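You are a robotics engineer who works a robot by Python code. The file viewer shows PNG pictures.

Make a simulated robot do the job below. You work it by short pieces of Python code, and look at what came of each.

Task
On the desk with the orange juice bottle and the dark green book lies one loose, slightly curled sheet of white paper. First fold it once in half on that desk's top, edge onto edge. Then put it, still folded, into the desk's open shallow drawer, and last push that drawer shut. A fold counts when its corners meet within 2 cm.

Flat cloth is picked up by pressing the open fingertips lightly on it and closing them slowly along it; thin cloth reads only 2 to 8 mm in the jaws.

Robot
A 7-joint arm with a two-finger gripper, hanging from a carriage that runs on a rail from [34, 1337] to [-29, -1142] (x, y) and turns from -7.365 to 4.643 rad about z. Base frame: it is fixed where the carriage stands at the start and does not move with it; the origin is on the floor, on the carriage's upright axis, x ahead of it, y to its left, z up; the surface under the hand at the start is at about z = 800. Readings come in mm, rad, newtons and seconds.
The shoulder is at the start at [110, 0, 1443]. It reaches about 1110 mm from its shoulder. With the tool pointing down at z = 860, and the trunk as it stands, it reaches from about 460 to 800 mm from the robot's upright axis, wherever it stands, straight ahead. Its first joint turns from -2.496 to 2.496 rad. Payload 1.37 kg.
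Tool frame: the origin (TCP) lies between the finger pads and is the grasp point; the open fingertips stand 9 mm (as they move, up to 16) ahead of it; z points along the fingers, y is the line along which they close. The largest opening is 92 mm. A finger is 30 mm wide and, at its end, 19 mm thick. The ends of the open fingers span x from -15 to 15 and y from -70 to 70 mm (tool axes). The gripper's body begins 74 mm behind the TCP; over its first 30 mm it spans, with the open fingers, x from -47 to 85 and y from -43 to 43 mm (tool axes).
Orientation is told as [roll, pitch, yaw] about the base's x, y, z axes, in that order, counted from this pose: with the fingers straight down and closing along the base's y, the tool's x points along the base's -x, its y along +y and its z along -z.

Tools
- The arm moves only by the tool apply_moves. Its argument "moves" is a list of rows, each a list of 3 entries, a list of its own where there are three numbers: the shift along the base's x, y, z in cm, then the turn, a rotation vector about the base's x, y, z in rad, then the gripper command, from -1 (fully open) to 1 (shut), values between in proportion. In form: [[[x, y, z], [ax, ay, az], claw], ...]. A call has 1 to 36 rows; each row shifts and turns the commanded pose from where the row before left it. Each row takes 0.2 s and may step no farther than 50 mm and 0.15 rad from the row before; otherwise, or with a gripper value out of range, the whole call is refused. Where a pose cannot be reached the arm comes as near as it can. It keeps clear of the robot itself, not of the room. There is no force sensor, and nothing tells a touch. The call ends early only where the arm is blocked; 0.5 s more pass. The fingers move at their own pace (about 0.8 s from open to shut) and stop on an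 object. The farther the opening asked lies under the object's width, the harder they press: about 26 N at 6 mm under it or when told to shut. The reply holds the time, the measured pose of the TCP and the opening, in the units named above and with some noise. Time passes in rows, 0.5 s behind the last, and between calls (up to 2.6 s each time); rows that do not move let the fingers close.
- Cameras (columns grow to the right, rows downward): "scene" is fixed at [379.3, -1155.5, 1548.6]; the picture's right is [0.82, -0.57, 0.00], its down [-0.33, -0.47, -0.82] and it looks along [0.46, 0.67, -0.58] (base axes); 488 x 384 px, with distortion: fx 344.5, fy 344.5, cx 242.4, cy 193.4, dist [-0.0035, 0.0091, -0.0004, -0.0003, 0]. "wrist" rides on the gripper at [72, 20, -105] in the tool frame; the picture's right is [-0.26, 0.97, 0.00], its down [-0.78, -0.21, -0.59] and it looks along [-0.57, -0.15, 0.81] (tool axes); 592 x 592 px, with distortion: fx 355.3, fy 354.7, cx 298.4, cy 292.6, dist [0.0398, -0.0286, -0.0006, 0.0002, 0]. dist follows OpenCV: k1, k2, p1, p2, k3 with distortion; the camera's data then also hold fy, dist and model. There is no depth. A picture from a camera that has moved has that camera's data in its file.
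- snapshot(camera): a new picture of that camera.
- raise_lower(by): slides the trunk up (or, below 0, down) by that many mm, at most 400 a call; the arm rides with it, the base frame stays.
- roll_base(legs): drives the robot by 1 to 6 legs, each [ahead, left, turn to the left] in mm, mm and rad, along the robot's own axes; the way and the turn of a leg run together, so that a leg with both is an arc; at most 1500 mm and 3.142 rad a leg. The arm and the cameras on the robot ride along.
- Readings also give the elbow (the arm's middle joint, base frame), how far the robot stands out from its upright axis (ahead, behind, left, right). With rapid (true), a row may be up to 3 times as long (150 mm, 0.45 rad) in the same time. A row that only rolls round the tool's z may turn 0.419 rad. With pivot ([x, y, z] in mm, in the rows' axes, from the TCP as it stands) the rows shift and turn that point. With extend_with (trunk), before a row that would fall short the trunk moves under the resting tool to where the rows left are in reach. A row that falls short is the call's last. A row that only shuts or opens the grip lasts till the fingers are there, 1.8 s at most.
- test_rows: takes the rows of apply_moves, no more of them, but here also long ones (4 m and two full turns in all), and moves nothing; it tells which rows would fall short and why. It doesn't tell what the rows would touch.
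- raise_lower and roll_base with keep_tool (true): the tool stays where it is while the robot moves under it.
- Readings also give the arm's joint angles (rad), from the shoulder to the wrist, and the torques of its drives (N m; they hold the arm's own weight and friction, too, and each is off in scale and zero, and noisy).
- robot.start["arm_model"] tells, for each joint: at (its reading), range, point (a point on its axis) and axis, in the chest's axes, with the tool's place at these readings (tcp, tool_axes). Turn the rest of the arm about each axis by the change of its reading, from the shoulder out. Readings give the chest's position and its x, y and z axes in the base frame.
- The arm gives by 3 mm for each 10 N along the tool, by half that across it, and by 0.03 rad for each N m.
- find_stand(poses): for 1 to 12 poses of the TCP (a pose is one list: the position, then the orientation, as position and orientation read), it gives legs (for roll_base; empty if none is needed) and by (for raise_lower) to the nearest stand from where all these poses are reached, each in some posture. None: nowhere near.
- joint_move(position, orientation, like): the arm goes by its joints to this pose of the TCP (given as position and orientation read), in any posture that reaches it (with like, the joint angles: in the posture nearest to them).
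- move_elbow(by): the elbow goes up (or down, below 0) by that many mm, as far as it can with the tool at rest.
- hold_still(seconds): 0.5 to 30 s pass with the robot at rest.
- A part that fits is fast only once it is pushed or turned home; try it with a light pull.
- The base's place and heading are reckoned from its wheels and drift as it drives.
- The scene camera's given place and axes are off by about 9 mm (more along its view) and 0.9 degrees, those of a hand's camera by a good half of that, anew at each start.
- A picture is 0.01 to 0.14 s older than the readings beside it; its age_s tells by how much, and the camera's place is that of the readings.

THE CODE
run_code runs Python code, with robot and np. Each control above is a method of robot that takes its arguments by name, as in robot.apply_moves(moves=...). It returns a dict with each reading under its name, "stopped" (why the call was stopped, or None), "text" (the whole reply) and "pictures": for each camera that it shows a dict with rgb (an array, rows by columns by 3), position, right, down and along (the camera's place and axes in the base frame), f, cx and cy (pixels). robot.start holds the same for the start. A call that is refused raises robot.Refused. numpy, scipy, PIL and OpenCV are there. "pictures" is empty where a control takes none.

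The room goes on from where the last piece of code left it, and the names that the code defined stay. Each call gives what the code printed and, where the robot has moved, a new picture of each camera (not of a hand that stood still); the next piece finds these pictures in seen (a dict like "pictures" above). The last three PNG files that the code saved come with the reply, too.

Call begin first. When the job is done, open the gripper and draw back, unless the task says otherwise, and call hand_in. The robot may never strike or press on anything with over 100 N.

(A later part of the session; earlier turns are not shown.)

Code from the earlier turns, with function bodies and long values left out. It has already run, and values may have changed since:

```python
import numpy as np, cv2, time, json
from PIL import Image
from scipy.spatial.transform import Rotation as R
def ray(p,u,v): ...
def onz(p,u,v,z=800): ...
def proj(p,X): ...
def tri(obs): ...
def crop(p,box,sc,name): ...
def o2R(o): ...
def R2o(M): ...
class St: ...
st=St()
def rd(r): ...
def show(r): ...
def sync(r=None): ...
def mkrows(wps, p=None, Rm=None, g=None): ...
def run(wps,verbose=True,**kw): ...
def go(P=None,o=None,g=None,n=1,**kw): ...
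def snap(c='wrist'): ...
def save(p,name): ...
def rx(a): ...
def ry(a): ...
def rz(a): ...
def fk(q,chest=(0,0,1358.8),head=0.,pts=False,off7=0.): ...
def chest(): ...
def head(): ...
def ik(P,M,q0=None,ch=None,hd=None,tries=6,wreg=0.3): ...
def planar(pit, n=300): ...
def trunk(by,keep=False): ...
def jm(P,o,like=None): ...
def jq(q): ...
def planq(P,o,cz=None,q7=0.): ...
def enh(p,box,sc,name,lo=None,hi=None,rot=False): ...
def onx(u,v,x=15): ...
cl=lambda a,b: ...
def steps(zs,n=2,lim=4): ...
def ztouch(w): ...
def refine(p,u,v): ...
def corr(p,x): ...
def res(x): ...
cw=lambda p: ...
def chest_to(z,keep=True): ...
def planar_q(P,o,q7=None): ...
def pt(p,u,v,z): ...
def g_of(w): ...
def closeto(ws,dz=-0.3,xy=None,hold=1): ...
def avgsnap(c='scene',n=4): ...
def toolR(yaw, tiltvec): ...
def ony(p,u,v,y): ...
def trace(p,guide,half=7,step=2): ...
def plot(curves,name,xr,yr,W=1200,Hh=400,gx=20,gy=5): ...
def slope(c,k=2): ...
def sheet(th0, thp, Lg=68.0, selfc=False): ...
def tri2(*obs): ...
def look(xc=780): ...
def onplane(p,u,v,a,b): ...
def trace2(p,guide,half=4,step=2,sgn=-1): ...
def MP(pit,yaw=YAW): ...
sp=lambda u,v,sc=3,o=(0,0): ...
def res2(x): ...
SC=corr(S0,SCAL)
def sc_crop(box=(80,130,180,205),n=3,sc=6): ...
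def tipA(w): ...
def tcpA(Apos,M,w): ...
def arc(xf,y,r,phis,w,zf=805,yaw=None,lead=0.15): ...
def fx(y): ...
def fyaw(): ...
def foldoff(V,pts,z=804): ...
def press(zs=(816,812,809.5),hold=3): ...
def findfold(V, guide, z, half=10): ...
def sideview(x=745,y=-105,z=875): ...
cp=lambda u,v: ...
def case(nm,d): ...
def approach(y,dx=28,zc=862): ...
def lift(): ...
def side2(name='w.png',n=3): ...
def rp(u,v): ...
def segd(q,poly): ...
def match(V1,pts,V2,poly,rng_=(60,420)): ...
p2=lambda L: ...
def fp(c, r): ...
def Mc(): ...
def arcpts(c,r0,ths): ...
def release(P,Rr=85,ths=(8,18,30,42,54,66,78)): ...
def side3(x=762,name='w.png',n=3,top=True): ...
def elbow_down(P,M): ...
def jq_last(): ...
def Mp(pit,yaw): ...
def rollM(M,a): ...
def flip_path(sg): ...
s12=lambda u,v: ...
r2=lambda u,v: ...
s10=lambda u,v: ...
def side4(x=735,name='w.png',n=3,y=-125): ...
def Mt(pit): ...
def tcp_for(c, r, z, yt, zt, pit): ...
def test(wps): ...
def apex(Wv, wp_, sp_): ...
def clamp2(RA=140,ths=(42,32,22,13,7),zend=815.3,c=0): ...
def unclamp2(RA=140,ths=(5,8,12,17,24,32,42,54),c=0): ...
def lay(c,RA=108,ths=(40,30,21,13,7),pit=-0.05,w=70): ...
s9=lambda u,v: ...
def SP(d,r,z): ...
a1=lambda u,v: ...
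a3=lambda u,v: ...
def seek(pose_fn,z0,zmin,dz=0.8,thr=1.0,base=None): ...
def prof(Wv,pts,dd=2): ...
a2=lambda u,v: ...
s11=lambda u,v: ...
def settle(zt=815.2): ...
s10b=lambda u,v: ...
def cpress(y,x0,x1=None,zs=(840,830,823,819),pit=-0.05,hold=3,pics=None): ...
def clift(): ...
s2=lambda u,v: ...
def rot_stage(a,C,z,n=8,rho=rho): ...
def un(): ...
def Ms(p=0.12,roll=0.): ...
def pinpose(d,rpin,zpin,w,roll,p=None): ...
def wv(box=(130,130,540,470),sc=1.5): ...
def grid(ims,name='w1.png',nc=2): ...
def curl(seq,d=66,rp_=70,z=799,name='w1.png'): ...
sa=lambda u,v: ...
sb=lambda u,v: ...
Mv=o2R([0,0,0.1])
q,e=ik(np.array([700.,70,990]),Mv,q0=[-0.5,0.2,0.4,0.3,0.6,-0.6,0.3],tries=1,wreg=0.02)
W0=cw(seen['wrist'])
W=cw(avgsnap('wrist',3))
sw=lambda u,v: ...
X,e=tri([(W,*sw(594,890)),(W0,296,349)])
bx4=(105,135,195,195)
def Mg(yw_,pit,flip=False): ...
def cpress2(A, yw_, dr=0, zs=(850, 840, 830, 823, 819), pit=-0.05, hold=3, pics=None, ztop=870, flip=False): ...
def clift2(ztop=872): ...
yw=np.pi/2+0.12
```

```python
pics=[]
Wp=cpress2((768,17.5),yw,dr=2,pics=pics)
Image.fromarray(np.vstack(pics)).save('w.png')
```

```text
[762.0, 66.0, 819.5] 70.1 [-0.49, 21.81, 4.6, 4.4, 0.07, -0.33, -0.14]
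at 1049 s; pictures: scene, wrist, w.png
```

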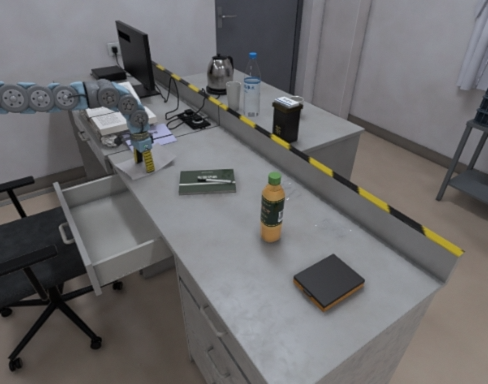

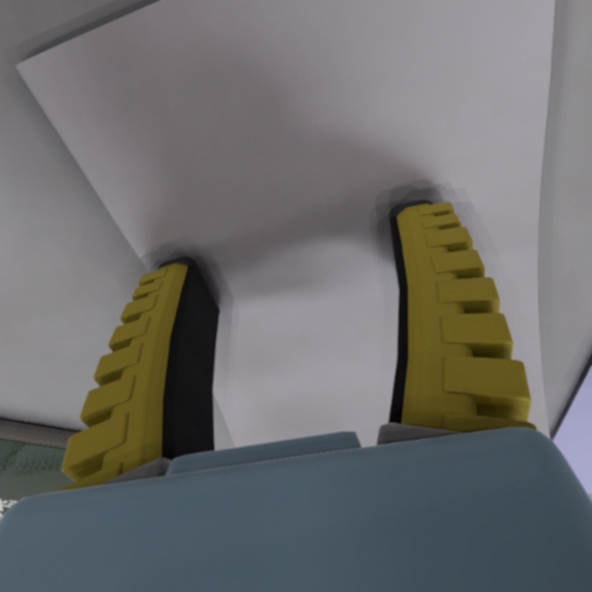

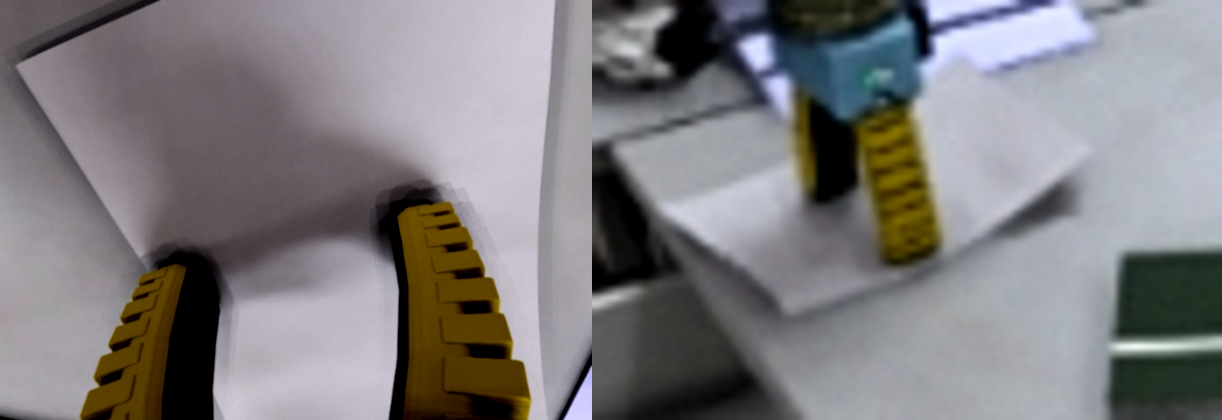

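```python
print(onz(Wp,17,66,815).round(0),onz(Wp,85,175,810).round(0),onz(Wp,143,268,803).round(0))
pics=[]
clift2()
Wp=cpress2((738,12.5),yw,dr=3,pics=pics); print(onz(Wp,143,268,803).round(0))
Image.fromarray(np.vstack(pics)).save('w.png')
```

```text
[684.  10. 815.] [714.  10. 810.] [752.  11. 803.]
[731.0, 63.2, 817.6] 70.1 [-1.01, 18.6, 7.94, 5.9, 0.01, 0.03, -0.25]
[721.   5. 803.]
at 1056 s; pictures: scene, wrist, w.png
```

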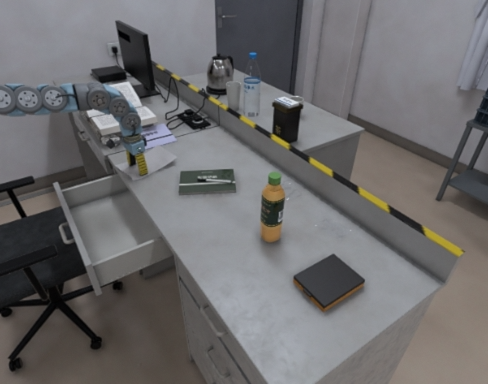

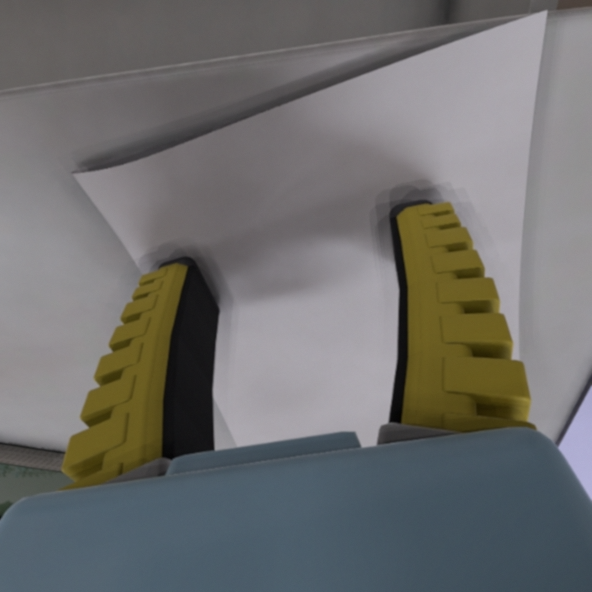

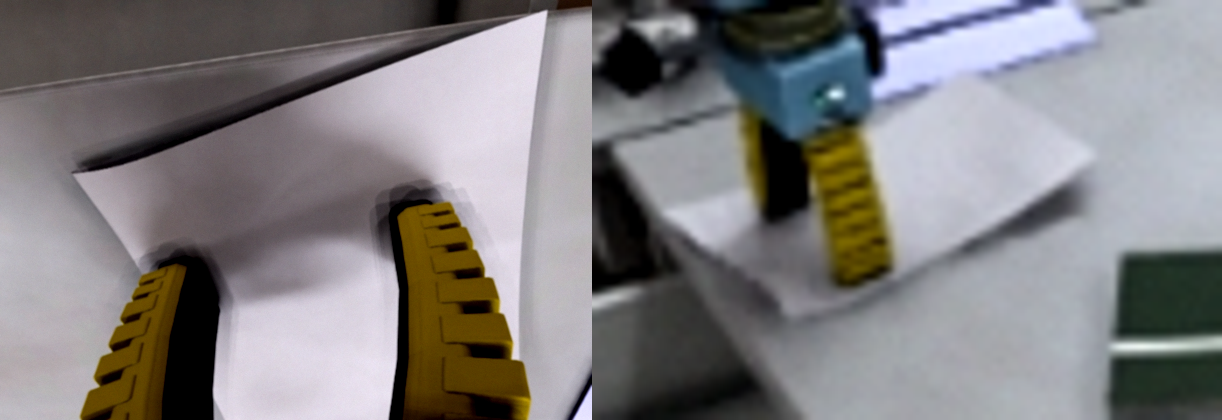

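```python
print(onz(Wp,73,173,808).round(0))
pics=[]
clift2()
Wp=cpress2((706,7.5),yw,dr=4,pics=pics)
Image.fromarray(np.vstack(pics)).save('w.png')
```

```text
[682.  -0. 808.]
[699.5, 57.1, 820.6] 70.1 [0.22, 19.53, 12.22, 5.21, 0.0, -0.02, -0.2]
at 1063 s; pictures: scene, wrist, w.png
```

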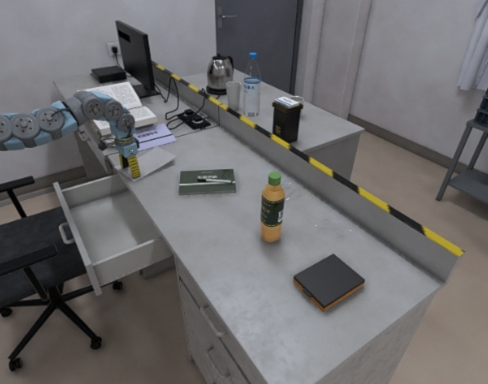

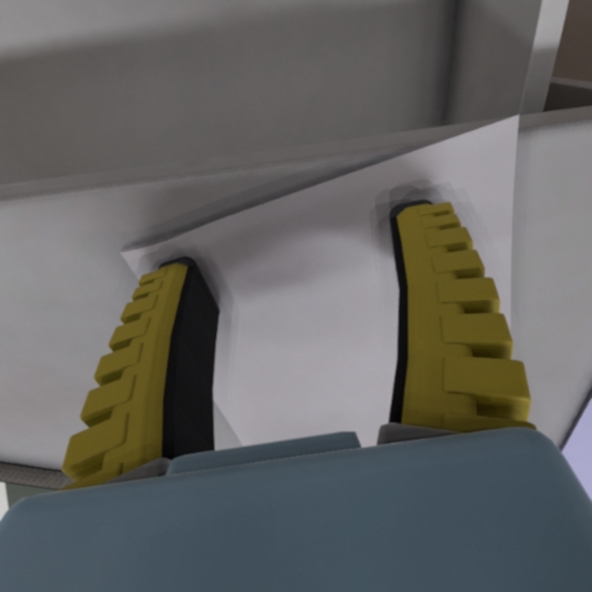

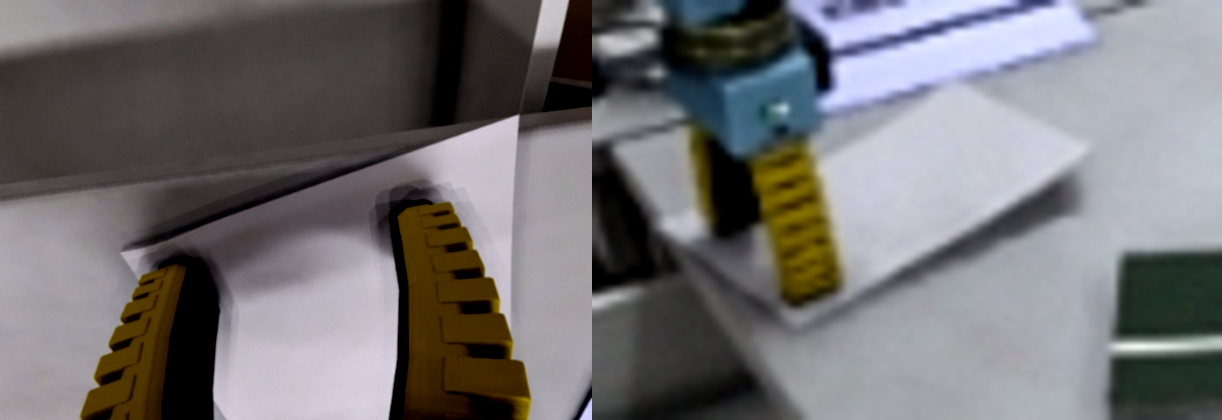

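```python
r=run([(st.p-[0,0,1.8],None,None,1),(None,None,None,2)]); 
clift2(900)
trunk(1410-chest()[2])
r=go([585,75,930],Mp(-0.55,0.1),g=-1,n=10,verbose=False)
r=go([585,75,860],n=4)
WA=cw(avgsnap('wrist',3)); enh(WA,(100,150,450,450),3.4,'w.png',60,185,rot=True)
Image.fromarray(sc_crop(box=(90,110,210,210),n=3,sc=7)).save('s.png')
```

```text
t 1063.9 pos [699.1, 58.2, 819.1] ori [0.048, 0.002, 0.122] w 70.1 stop None
  q [-0.754, 0.223, 0.511, 0.22, 0.806, -0.595, 0.051] tau [0.6, 18.98, 11.18, 4.14, 0.05, -0.2, -0.24] elbow [475.5, 7.1, 1086.6] trunk [-278.0, 303.0]
t 1067.8 pos [700.8, 56.3, 944.4] ori [0.046, 0.001, 0.121] w 70.1 stop None
  q [-0.649, 0.239, 0.52, 0.284, 0.864, -0.674, 0.141] tau [-1.19, 20.34, 9.83, 4.71, -0.05, -0.1, -0.18] elbow [484.8, -13.0, 1168.0] trunk [-327.0, 254.0]
t 1071.4 pos [585.7, 76.2, 859.7] ori [0.005, -0.55, 0.096] w 90.1 stop None
  q [-0.316, -0.023, 0.499, 0.562, 0.681, -0.489, 0.764] tau [0.33, 13.87, 3.86, 3.71, -0.85, 0.62, -0.11] elbow [297.4, -101.7, 1055.1] trunk [-327.0, 254.0]
at 1071 s; pictures: scene, wrist, w.png, s.png
```

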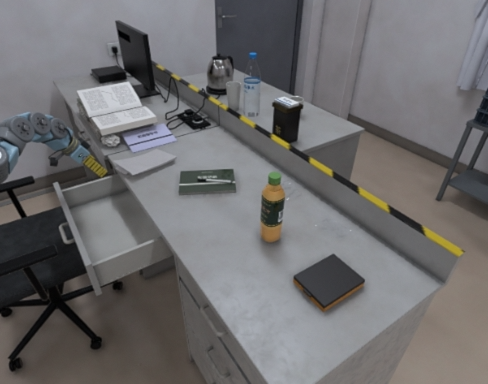

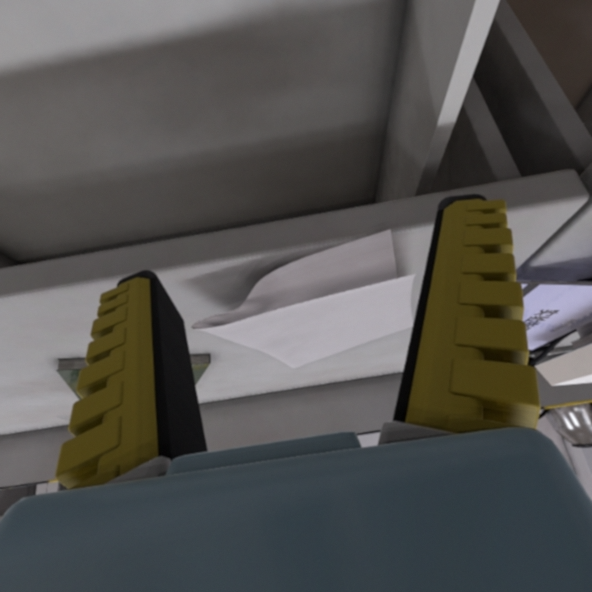

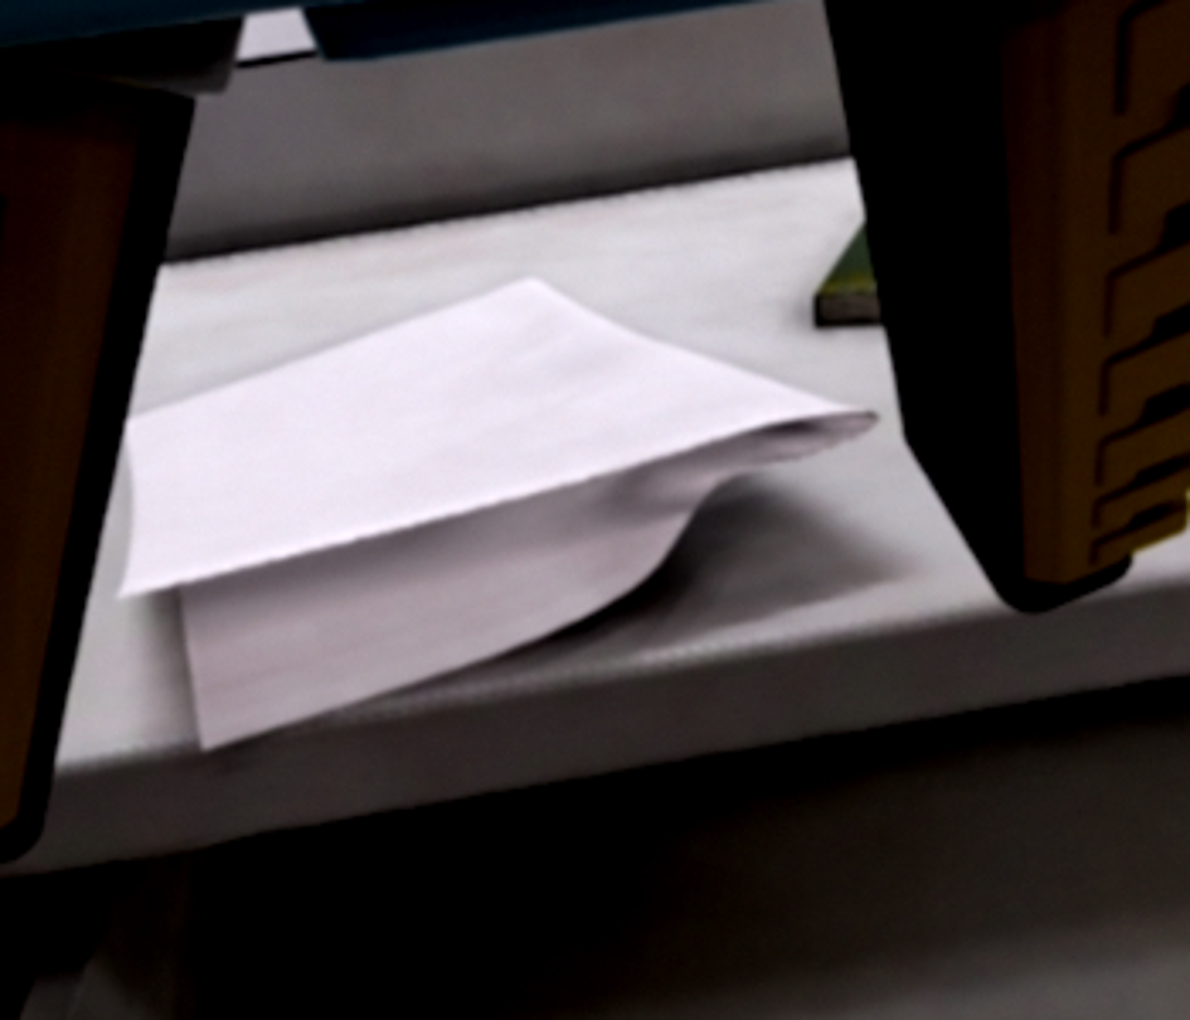

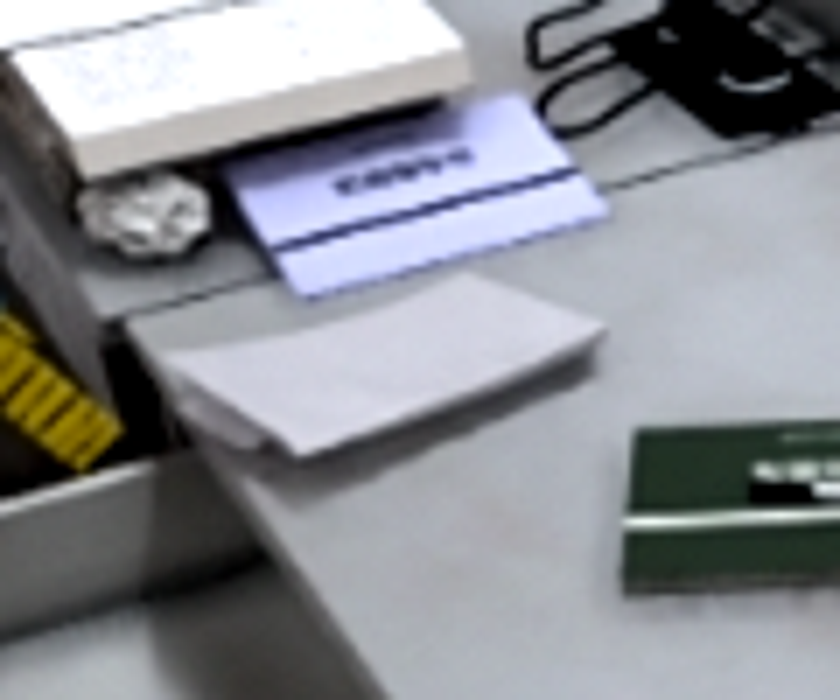

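```python
r=go([590,150,860],Mp(-0.55,-0.15),n=6)
WB=cw(avgsnap('wrist',3)); enh(WB,(100,150,450,450),3.4,'w.png',60,185,rot=True)
```

```text
t 1072.9 pos [590.0, 151.5, 859.0] ori [0.005, -0.547, -0.155] w 90.1 stop None
  q [-0.63, 0.007, 0.393, 0.538, 0.367, -0.583, 1.068] tau [-0.68, 16.73, 4.46, 6.45, -1.17, 0.51, -0.13] elbow [328.3, -9.4, 1033.8] trunk [-327.0, 254.0]
at 1073 s; pictures: scene, wrist, w.png
```

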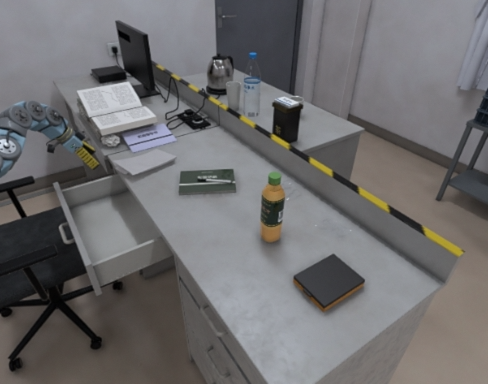

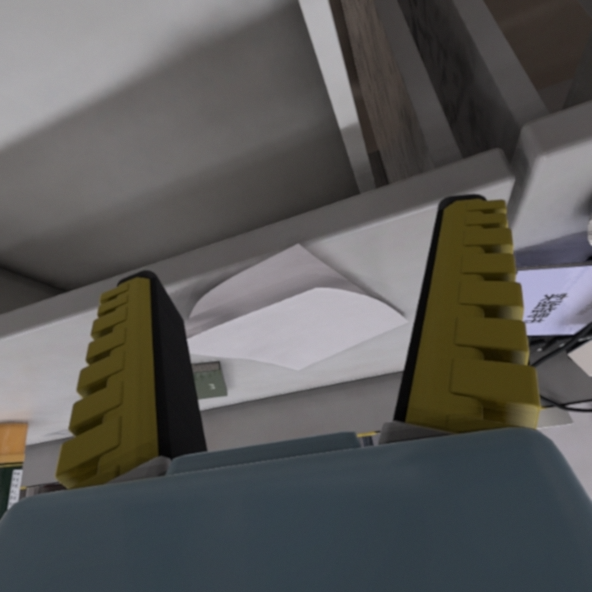

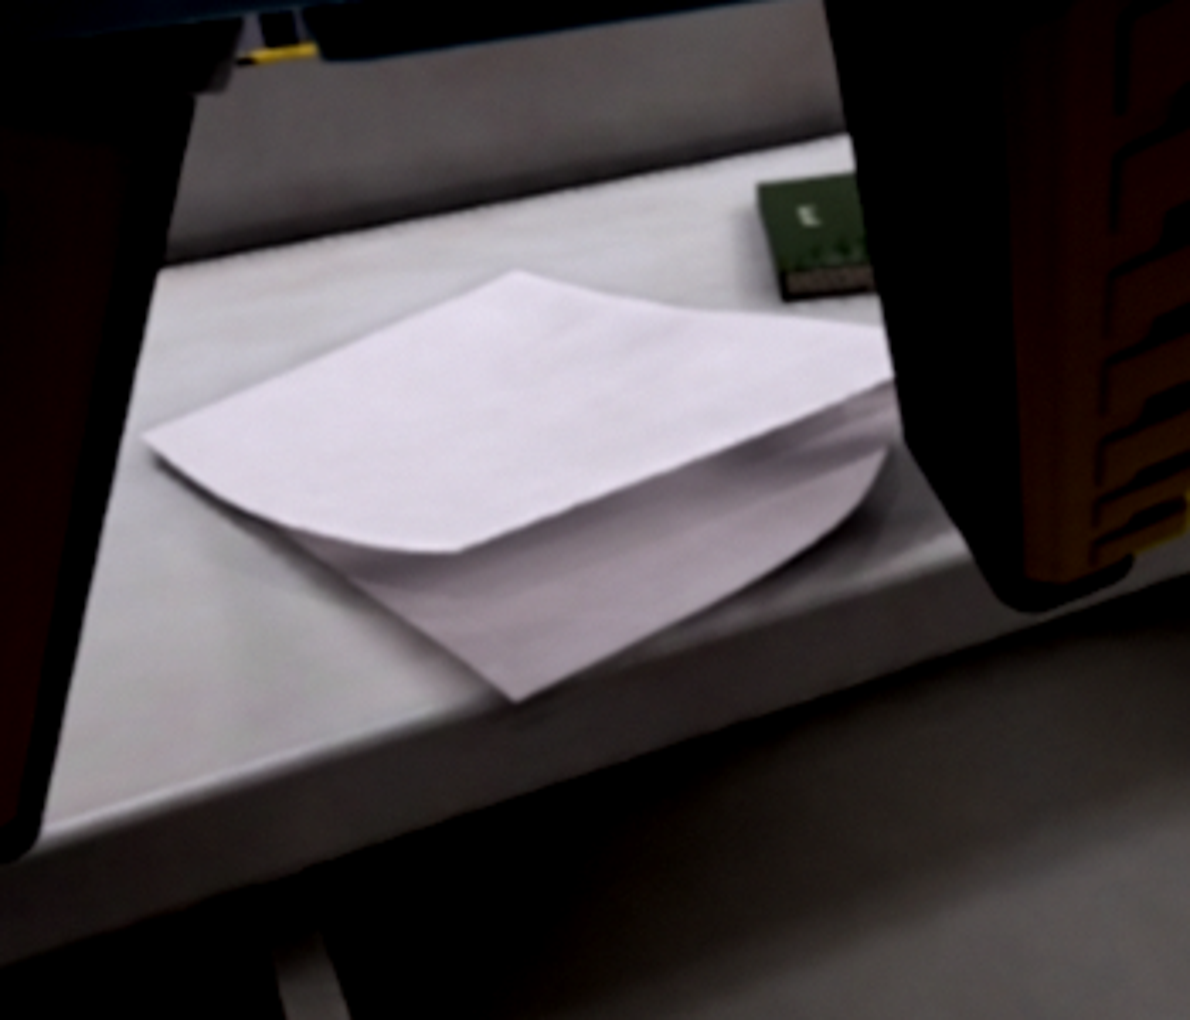

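```python
T={}
for nm,a,b in [('top',(119,598),(460,550)),('bot',(203,750),(516,703)),('farApex',(532,278),(517,271)),('foldmid',(640,337),(685,308))]:
    X,e=tri([(WA,*rp(*a)),(WB,*rp(*b))]); T[nm]=X; print(nm,X.round(1),e)
print(onz(WB,*rp(516,703),801).round(0))
# far top corner: 206 mm from the near one
o,d=ray(WB,*rp(143,438))
for z in (805,810,815,820,825): X=onz(WB,*rp(143,438),z); print(z,X.round(0),np.linalg.norm(X-T['top']).round(),np.linalg.norm(X-T['farApex']).round())
S=avgsnap('scene',4)
print(SC.keys() if isinstance(SC,dict) else SC)
S2=dict(SC); X,e=tri([(WB,*rp(143,438)),(SC,*sp(466,273,7,(90,110)))]); print('farTop',X.round(1),e)
X,e=tri([(WB,*rp(460,550)),(SC,*sp(160,354,7,(90,110)))]); print('top',X.round(1),e)
X,e=tri([(WA,*rp(877,416)),(SC,*sp(301,456,7,(90,110)))]); print('apex',X.round(1),e); T['apex']=X
X,e=tri([(WA,*rp(532,278)),(SC,*sp(608,327,7,(90,110)))]); print('farApex',X.round(1),e)
```

```text
top [655.5 139.4 832.2] [0.6, 0.6]
bot [657.3 133.6 799.2] [0.7, 0.7]
farApex [886.4  37.6 825.5] [0.5, 0.5]
foldmid [795.8  19.6 823. ] [0.3, 0.3]
[653. 135. 801.]
805 [861. 178. 805.] 211.0 144.0
810 [843. 179. 810.] 193.0 148.0
815 [826. 179. 815.] 176.0 154.0
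820 [808. 180. 820.] 158.0 162.0
825 [790. 180. 825.] 141.0 172.0
dict_keys(['position', 'right', 'down', 'along', 'f', 'cx', 'cy', 'fy', 'dist', 'model', 'age_s', 'rgb'])
farTop [859.5 178.4 805.6] [0.1, 0.1]
top [656.2 139.1 831.2] [0.1, 0.1]
apex [685.8  -4.9 827.9] [1.4, 1.4]
farApex [890.7  36.6 824.1] [1.1, 1.1]
at 1073 s; pictures: none, as the robot has not moved
```

```python
fold=[np.array([686.,-4.]),np.array([888.,37.])]; yw=fyaw()+np.pi/2; print(yw,fp(0,72),fp(0,117))
r=go([620,120,960],n=5,verbose=False)
r=go([*fp(0,90),940],Mp(-0.4,yw),n=16)
chest_to(1365)
print(chest())
test([([*fp(0,117),815],None,None,1),([705,120,815],Mp(-0.4,np.pi/2-0.025),None,1)])
```

```text
1.771046303250202 [772.678  87.061] [763.727 131.162]
t 1078.1 pos [769.2, 105.2, 940.4] ori [0.0, -0.4, 1.768] w 90.1 stop None
  q [-0.382, 0.389, 0.279, 0.119, 0.604, -0.602, -1.808] tau [-0.63, 27.73, 2.88, 5.66, 0.79, -0.1, -0.22] elbow [560.4, 8.0, 1205.0] trunk [-327.0, 254.0]
t 1079.6 pos [769.8, 105.5, 942.8] ori [-0.003, -0.4, 1.764] w 90.1 stop None
  q [-0.436, 0.394, 0.33, 0.148, 0.653, -0.648, -1.754] tau [0.64, 26.2, 2.98, 6.14, 0.64, -0.25, -0.18] elbow [559.9, 9.3, 1178.6] trunk [-280.0, 301.0]
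[  -1.1   -0.1 1362.2]
every row is in reach
at 1080 s; pictures: scene, wrist
```

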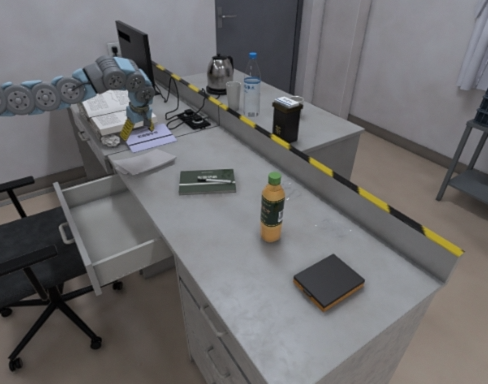

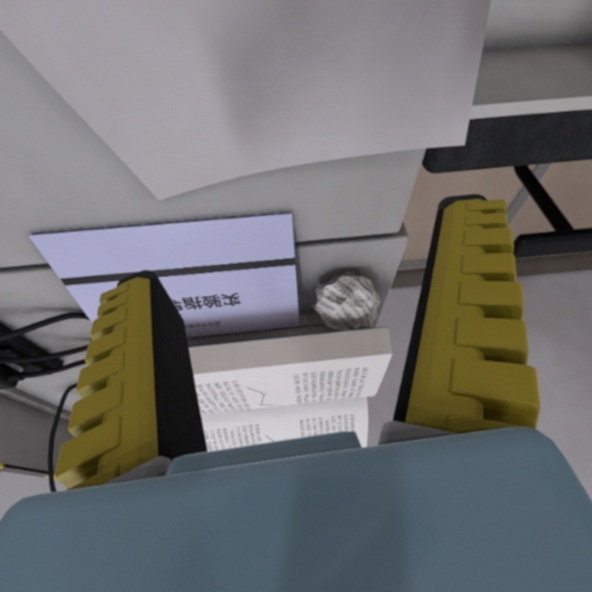

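```python
r=run([([*fp(0,117),860],None,None,4),([*fp(0,117),840],None,None,3),([*fp(0,117),825],None,None,3),([*fp(0,117),818],None,None,3),([*fp(0,117),814.5],None,None,2)]); settle()
curyaw=[yw]; rho=45
rot_stage(np.pi/2-0.025,np.array([770.,80.]),814.2,n=6,rho=45); settle()
ims=[np.hstack([cv2.resize(snap('wrist')['rgb'],(500,500)),sc_crop(box=(90,110,210,210),n=1,sc=5)])]
yw=np.pi/2-0.025
p=st.p.copy()
r=run([(p+[0,0,4],None,None,4),(p+[0,-1,12],None,None,4),(p+[0,-3,25],None,None,4),(p+[0,-6,45],None,None,4),(p+[0,-12,90],None,None,4),(None,None,None,3)])
ims.append(np.hstack([cv2.resize(snap('wrist')['rgb'],(500,500)),sc_crop(box=(90,110,210,210),n=3,sc=5)]))
Image.fromarray(np.vstack(ims)).save('s.png')
```

```text
t 1082.9 pos [763.9, 131.5, 815.7] ori [-0.002, -0.401, 1.77] w 90.1 stop None
  q [-0.279, 0.414, 0.168, 0.028, 0.497, -0.494, -1.883] tau [-0.97, 28.96, 0.21, 5.1, 0.65, -0.1, -0.26] elbow [575.4, 28.4, 1135.2] trunk [-280.0, 301.0]
settled [763.9, 131.5, 815.7] 814.5 28.96
1.55 [769.8, 125.3, 815.9] [0.0, -0.4, 1.544] [-1.1, 27.48, 2.72, 5.96, 0.66, -0.17, -0.18]
settled [769.8, 125.3, 815.9] 814.2 27.48
t 1089.3 pos [771.1, 111.9, 903.5] ori [-0.001, -0.4, 1.546] w 90.1 stop None
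  q [-0.641, 0.384, 0.443, 0.099, 0.724, -0.578, -1.651] tau [-0.43, 25.24, 4.88, 7.22, 0.66, -0.07, -0.18] elbow [543.2, 27.3, 1166.2] trunk [-280.0, 301.0]
at 1089 s; pictures: scene, wrist, s.png
```

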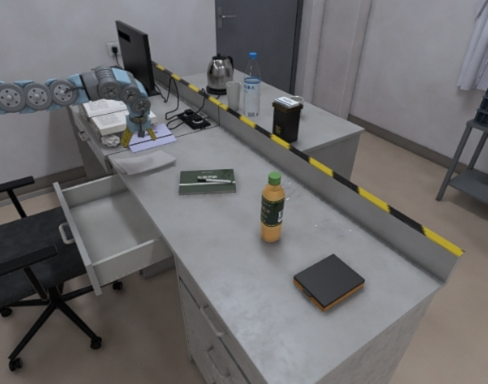

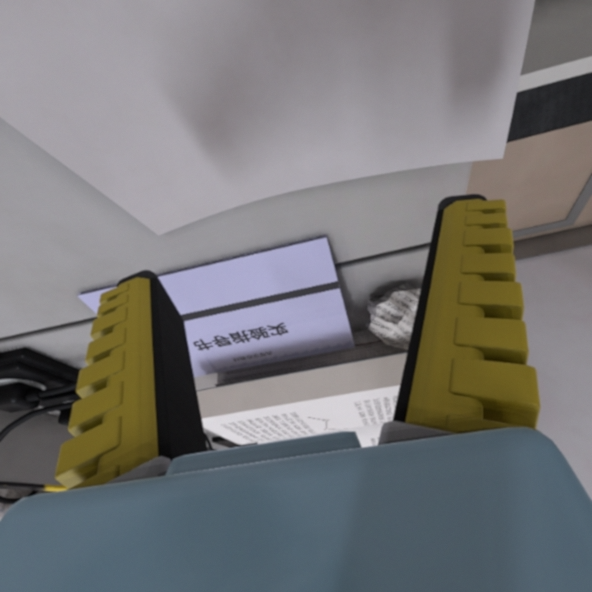

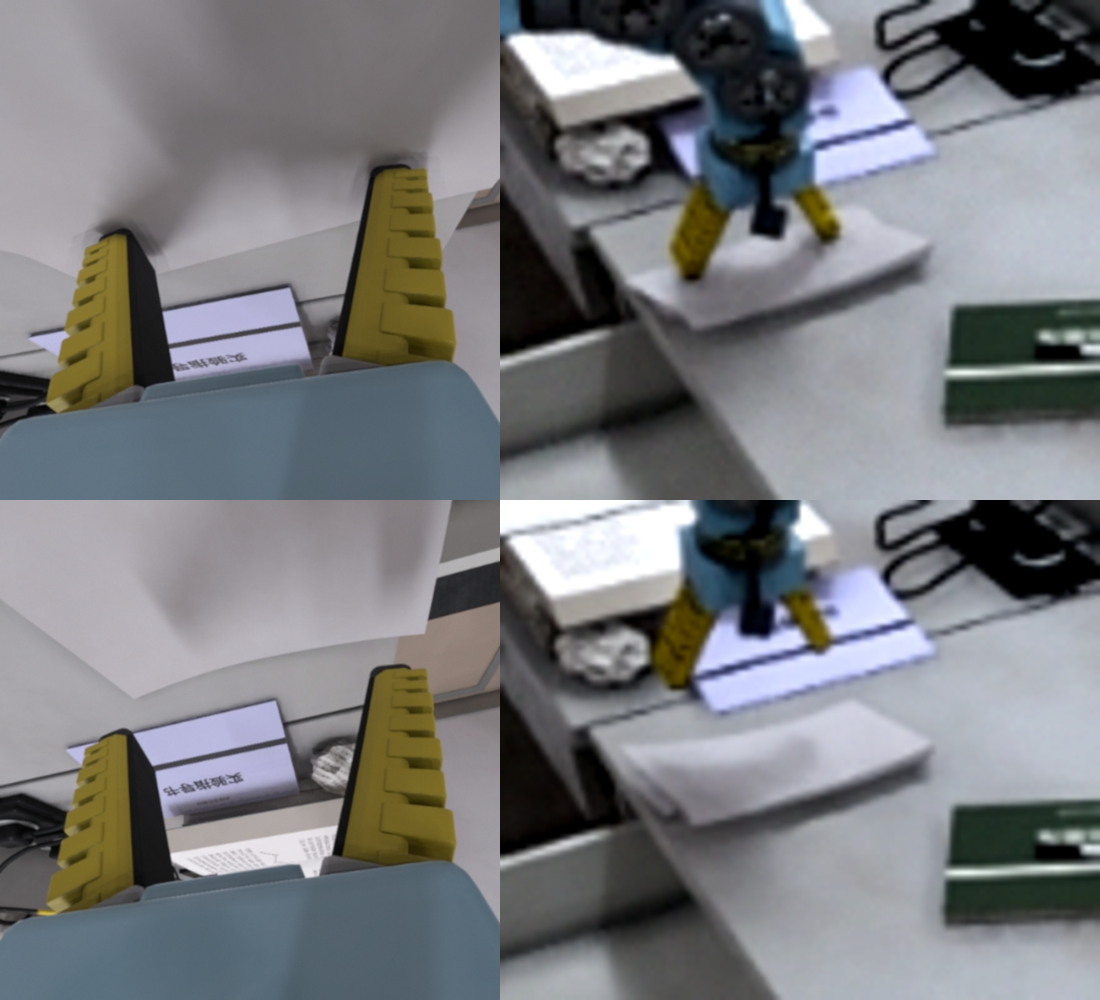

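```python
def endview(x=585,y1=60,y2=150,z=860,lift=True):
    global WA,WB
    if lift:
        go([min(st.p[0],720),st.p[1],max(st.p[2],940)],n=4,verbose=False)
    if chest()[2]<1400: trunk(1410-chest()[2])
    go([x,y1,930],Mp(-0.55,0.1),g=-1,n=14,verbose=False)
    go([x,y1,z],n=4,verbose=False)
    WA=cw(avgsnap('wrist',3)); enh(WA,(100,150,450,450),3.4,'w.png',60,185,rot=True)
    go([x,y2,z],Mp(-0.55,-0.1),n=6)
    WB=cw(avgsnap('wrist',3)); enh(WB,(100,150,450,450),3.4,'w1.png',50,175,rot=True)
    Image.fromarray(sc_crop(box=(90,110,210,210),n=3,sc=7)).save('s.png')
ss=lambda u,v:sp(u,v,7,(90,110))
endview()
```

```text
t 1091.9 pos [720.9, 113.2, 992.1] ori [0.0, -0.4, 1.544] w 90.1 stop None
  q [-0.78, 0.279, 0.607, 0.197, 1.164, -0.634, -1.405] tau [-1.02, 18.7, 10.76, 4.2, 0.79, 0.03, -0.2] elbow [495.6, -12.3, 1201.0] trunk [-330.0, 251.0]
t 1097.9 pos [586.0, 149.9, 861.6] ori [-0.002, -0.55, -0.104] w 90.1 stop None
  q [-0.621, -0.002, 0.414, 0.543, 0.407, -0.572, 1.049] tau [-0.18, 14.77, 4.07, 4.08, -1.05, 0.65, -0.17] elbow [324.8, -19.6, 1040.2] trunk [-330.0, 251.0]
at 1098 s; pictures: scene, wrist, w.png, w1.png, s.png
```

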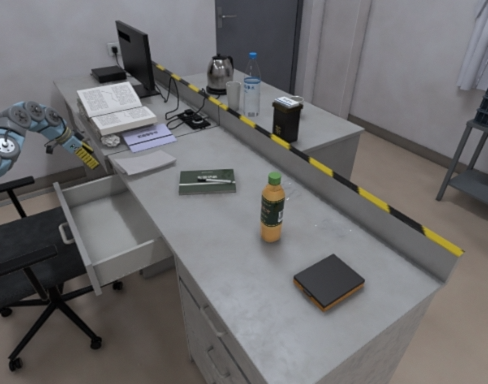

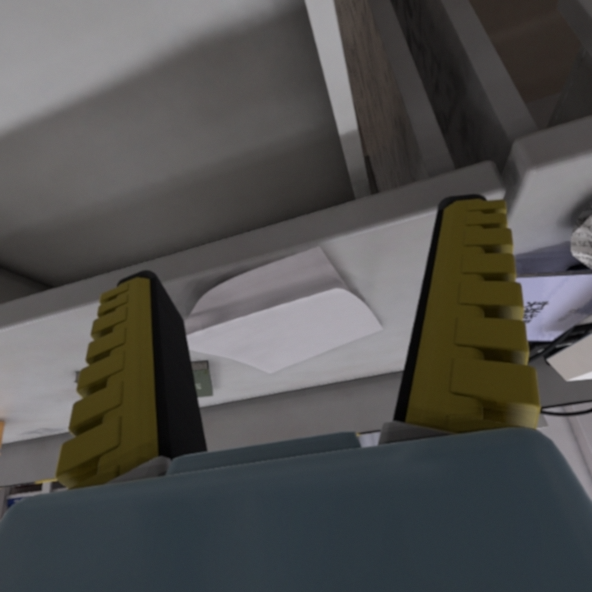

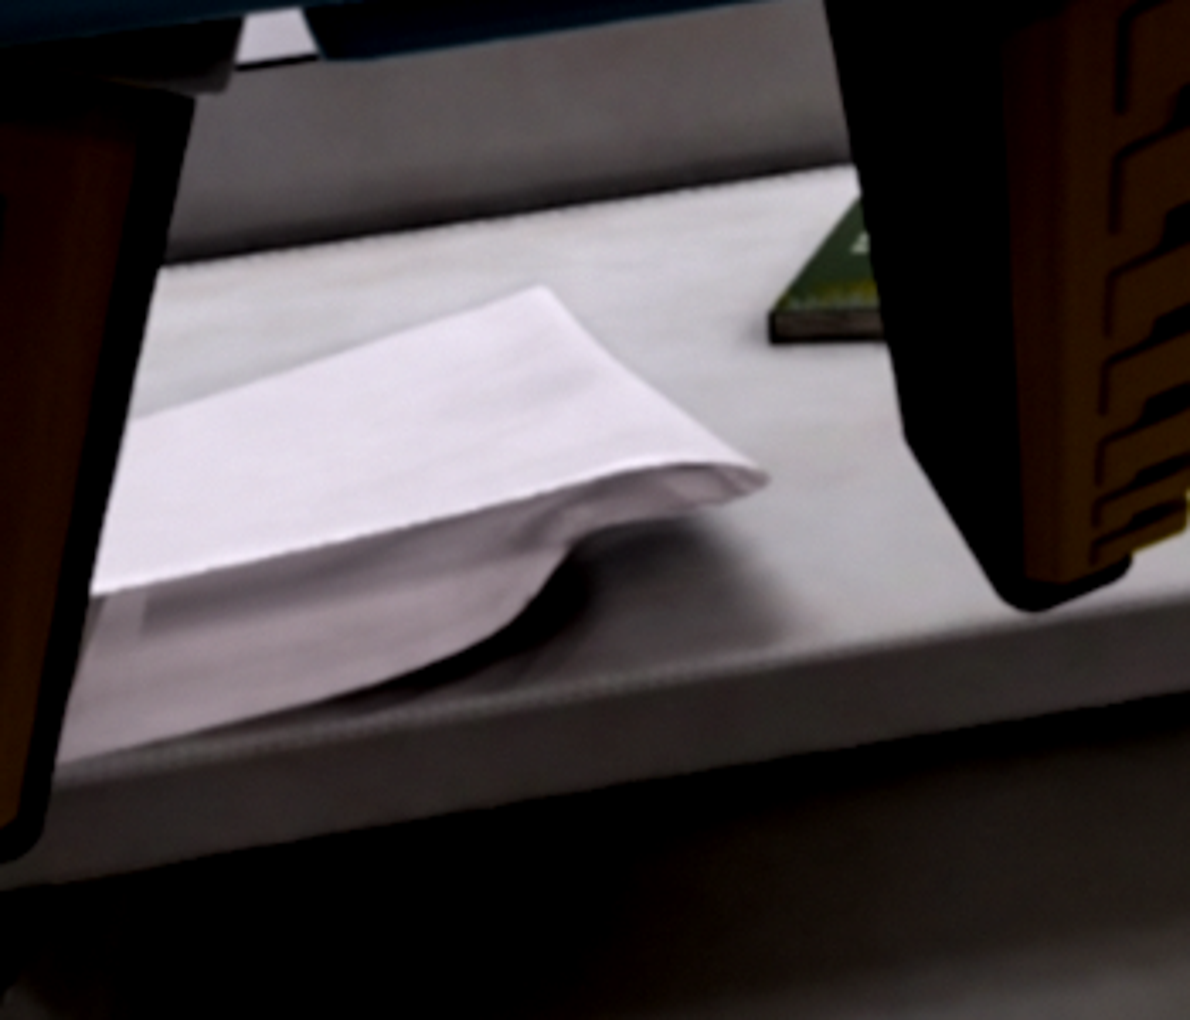

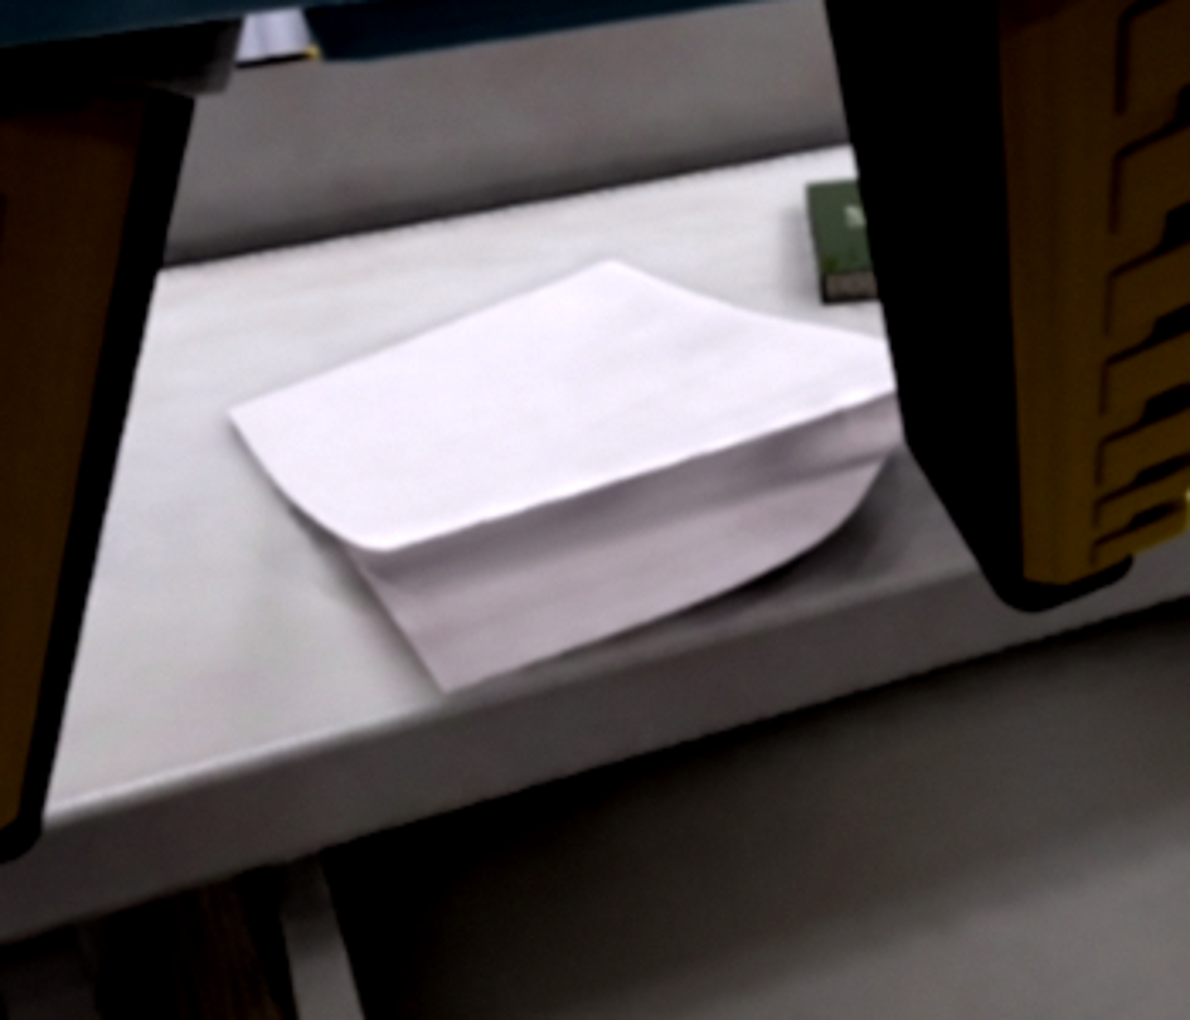

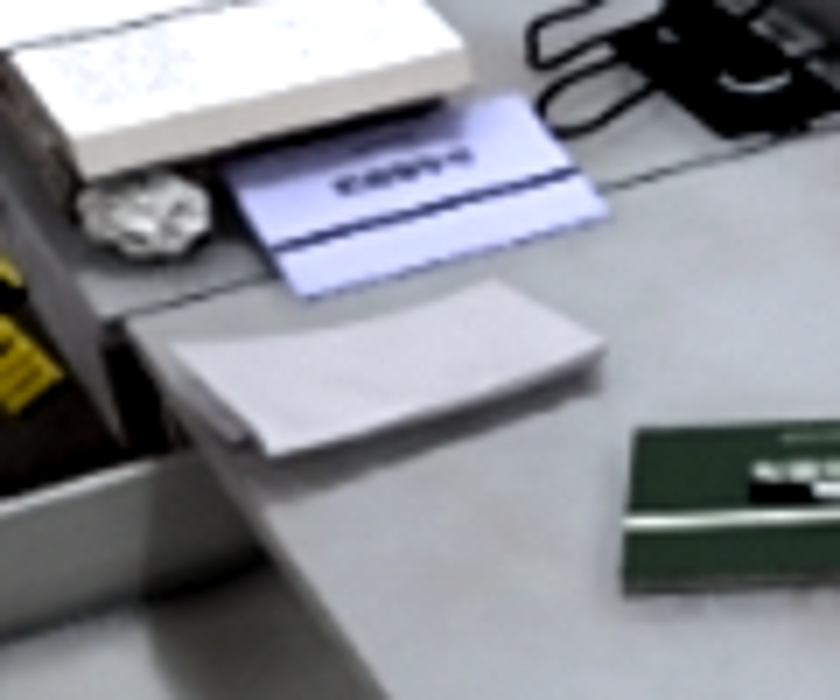

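```python
T={}
def tr(nm,*obs):
    X,e=tri(list(obs)); T[nm]=X; print(nm,X.round(1),e)
tr('top',(WB,*rp(388,550)),(SC,*ss(172,344)))
tr('farTop',(WB,*rp(228,412)),(SC,*ss(492,280)))
tr('farApex',(WA,*rp(541,286)),(WB,*rp(612,260)),(SC,*ss(606,347)))
tr('apex',(WA,*rp(770,479)),(SC,*ss(270,456)))
print(onz(WB,*rp(445,694),801).round(0))
d=T['farApex']-T['apex']; ang=np.arctan2(d[1],d[0]); N0=T['apex'][:2].copy(); print(ang,N0)
print(prof(WA,[rp(*p) for p in [(95,595),(300,553),(450,518),(600,475),(670,463),(720,463),(770,479),(720,503),(640,521),(600,528),(572,545),(540,590),(500,630),(400,676),(200,727),(55,765)]],dd=-3))
```

```text
top [666.8 151.9 828.4] [0.1, 0.1]
farTop [870.4 163.7 803.6] [0.3, 0.3]
farApex [880.3  18.4 824.4] [2.7, 0.4, 2.9]
apex [672.3   6.3 826.9] [1.4, 1.4]
[660. 148. 801.]
0.05800196104452119 [672.33    6.331]
[(123, 833), (88, 833), (61, 834), (33, 837), (20, 836), (11, 835), (2, 830), (12, 827), (27, 826), (34, 827), (40, 824), (47, 817), (55, 810), (75, 805), (112, 803), (138, 802)]
at 1098 s; pictures: none, as the robot has not moved
```

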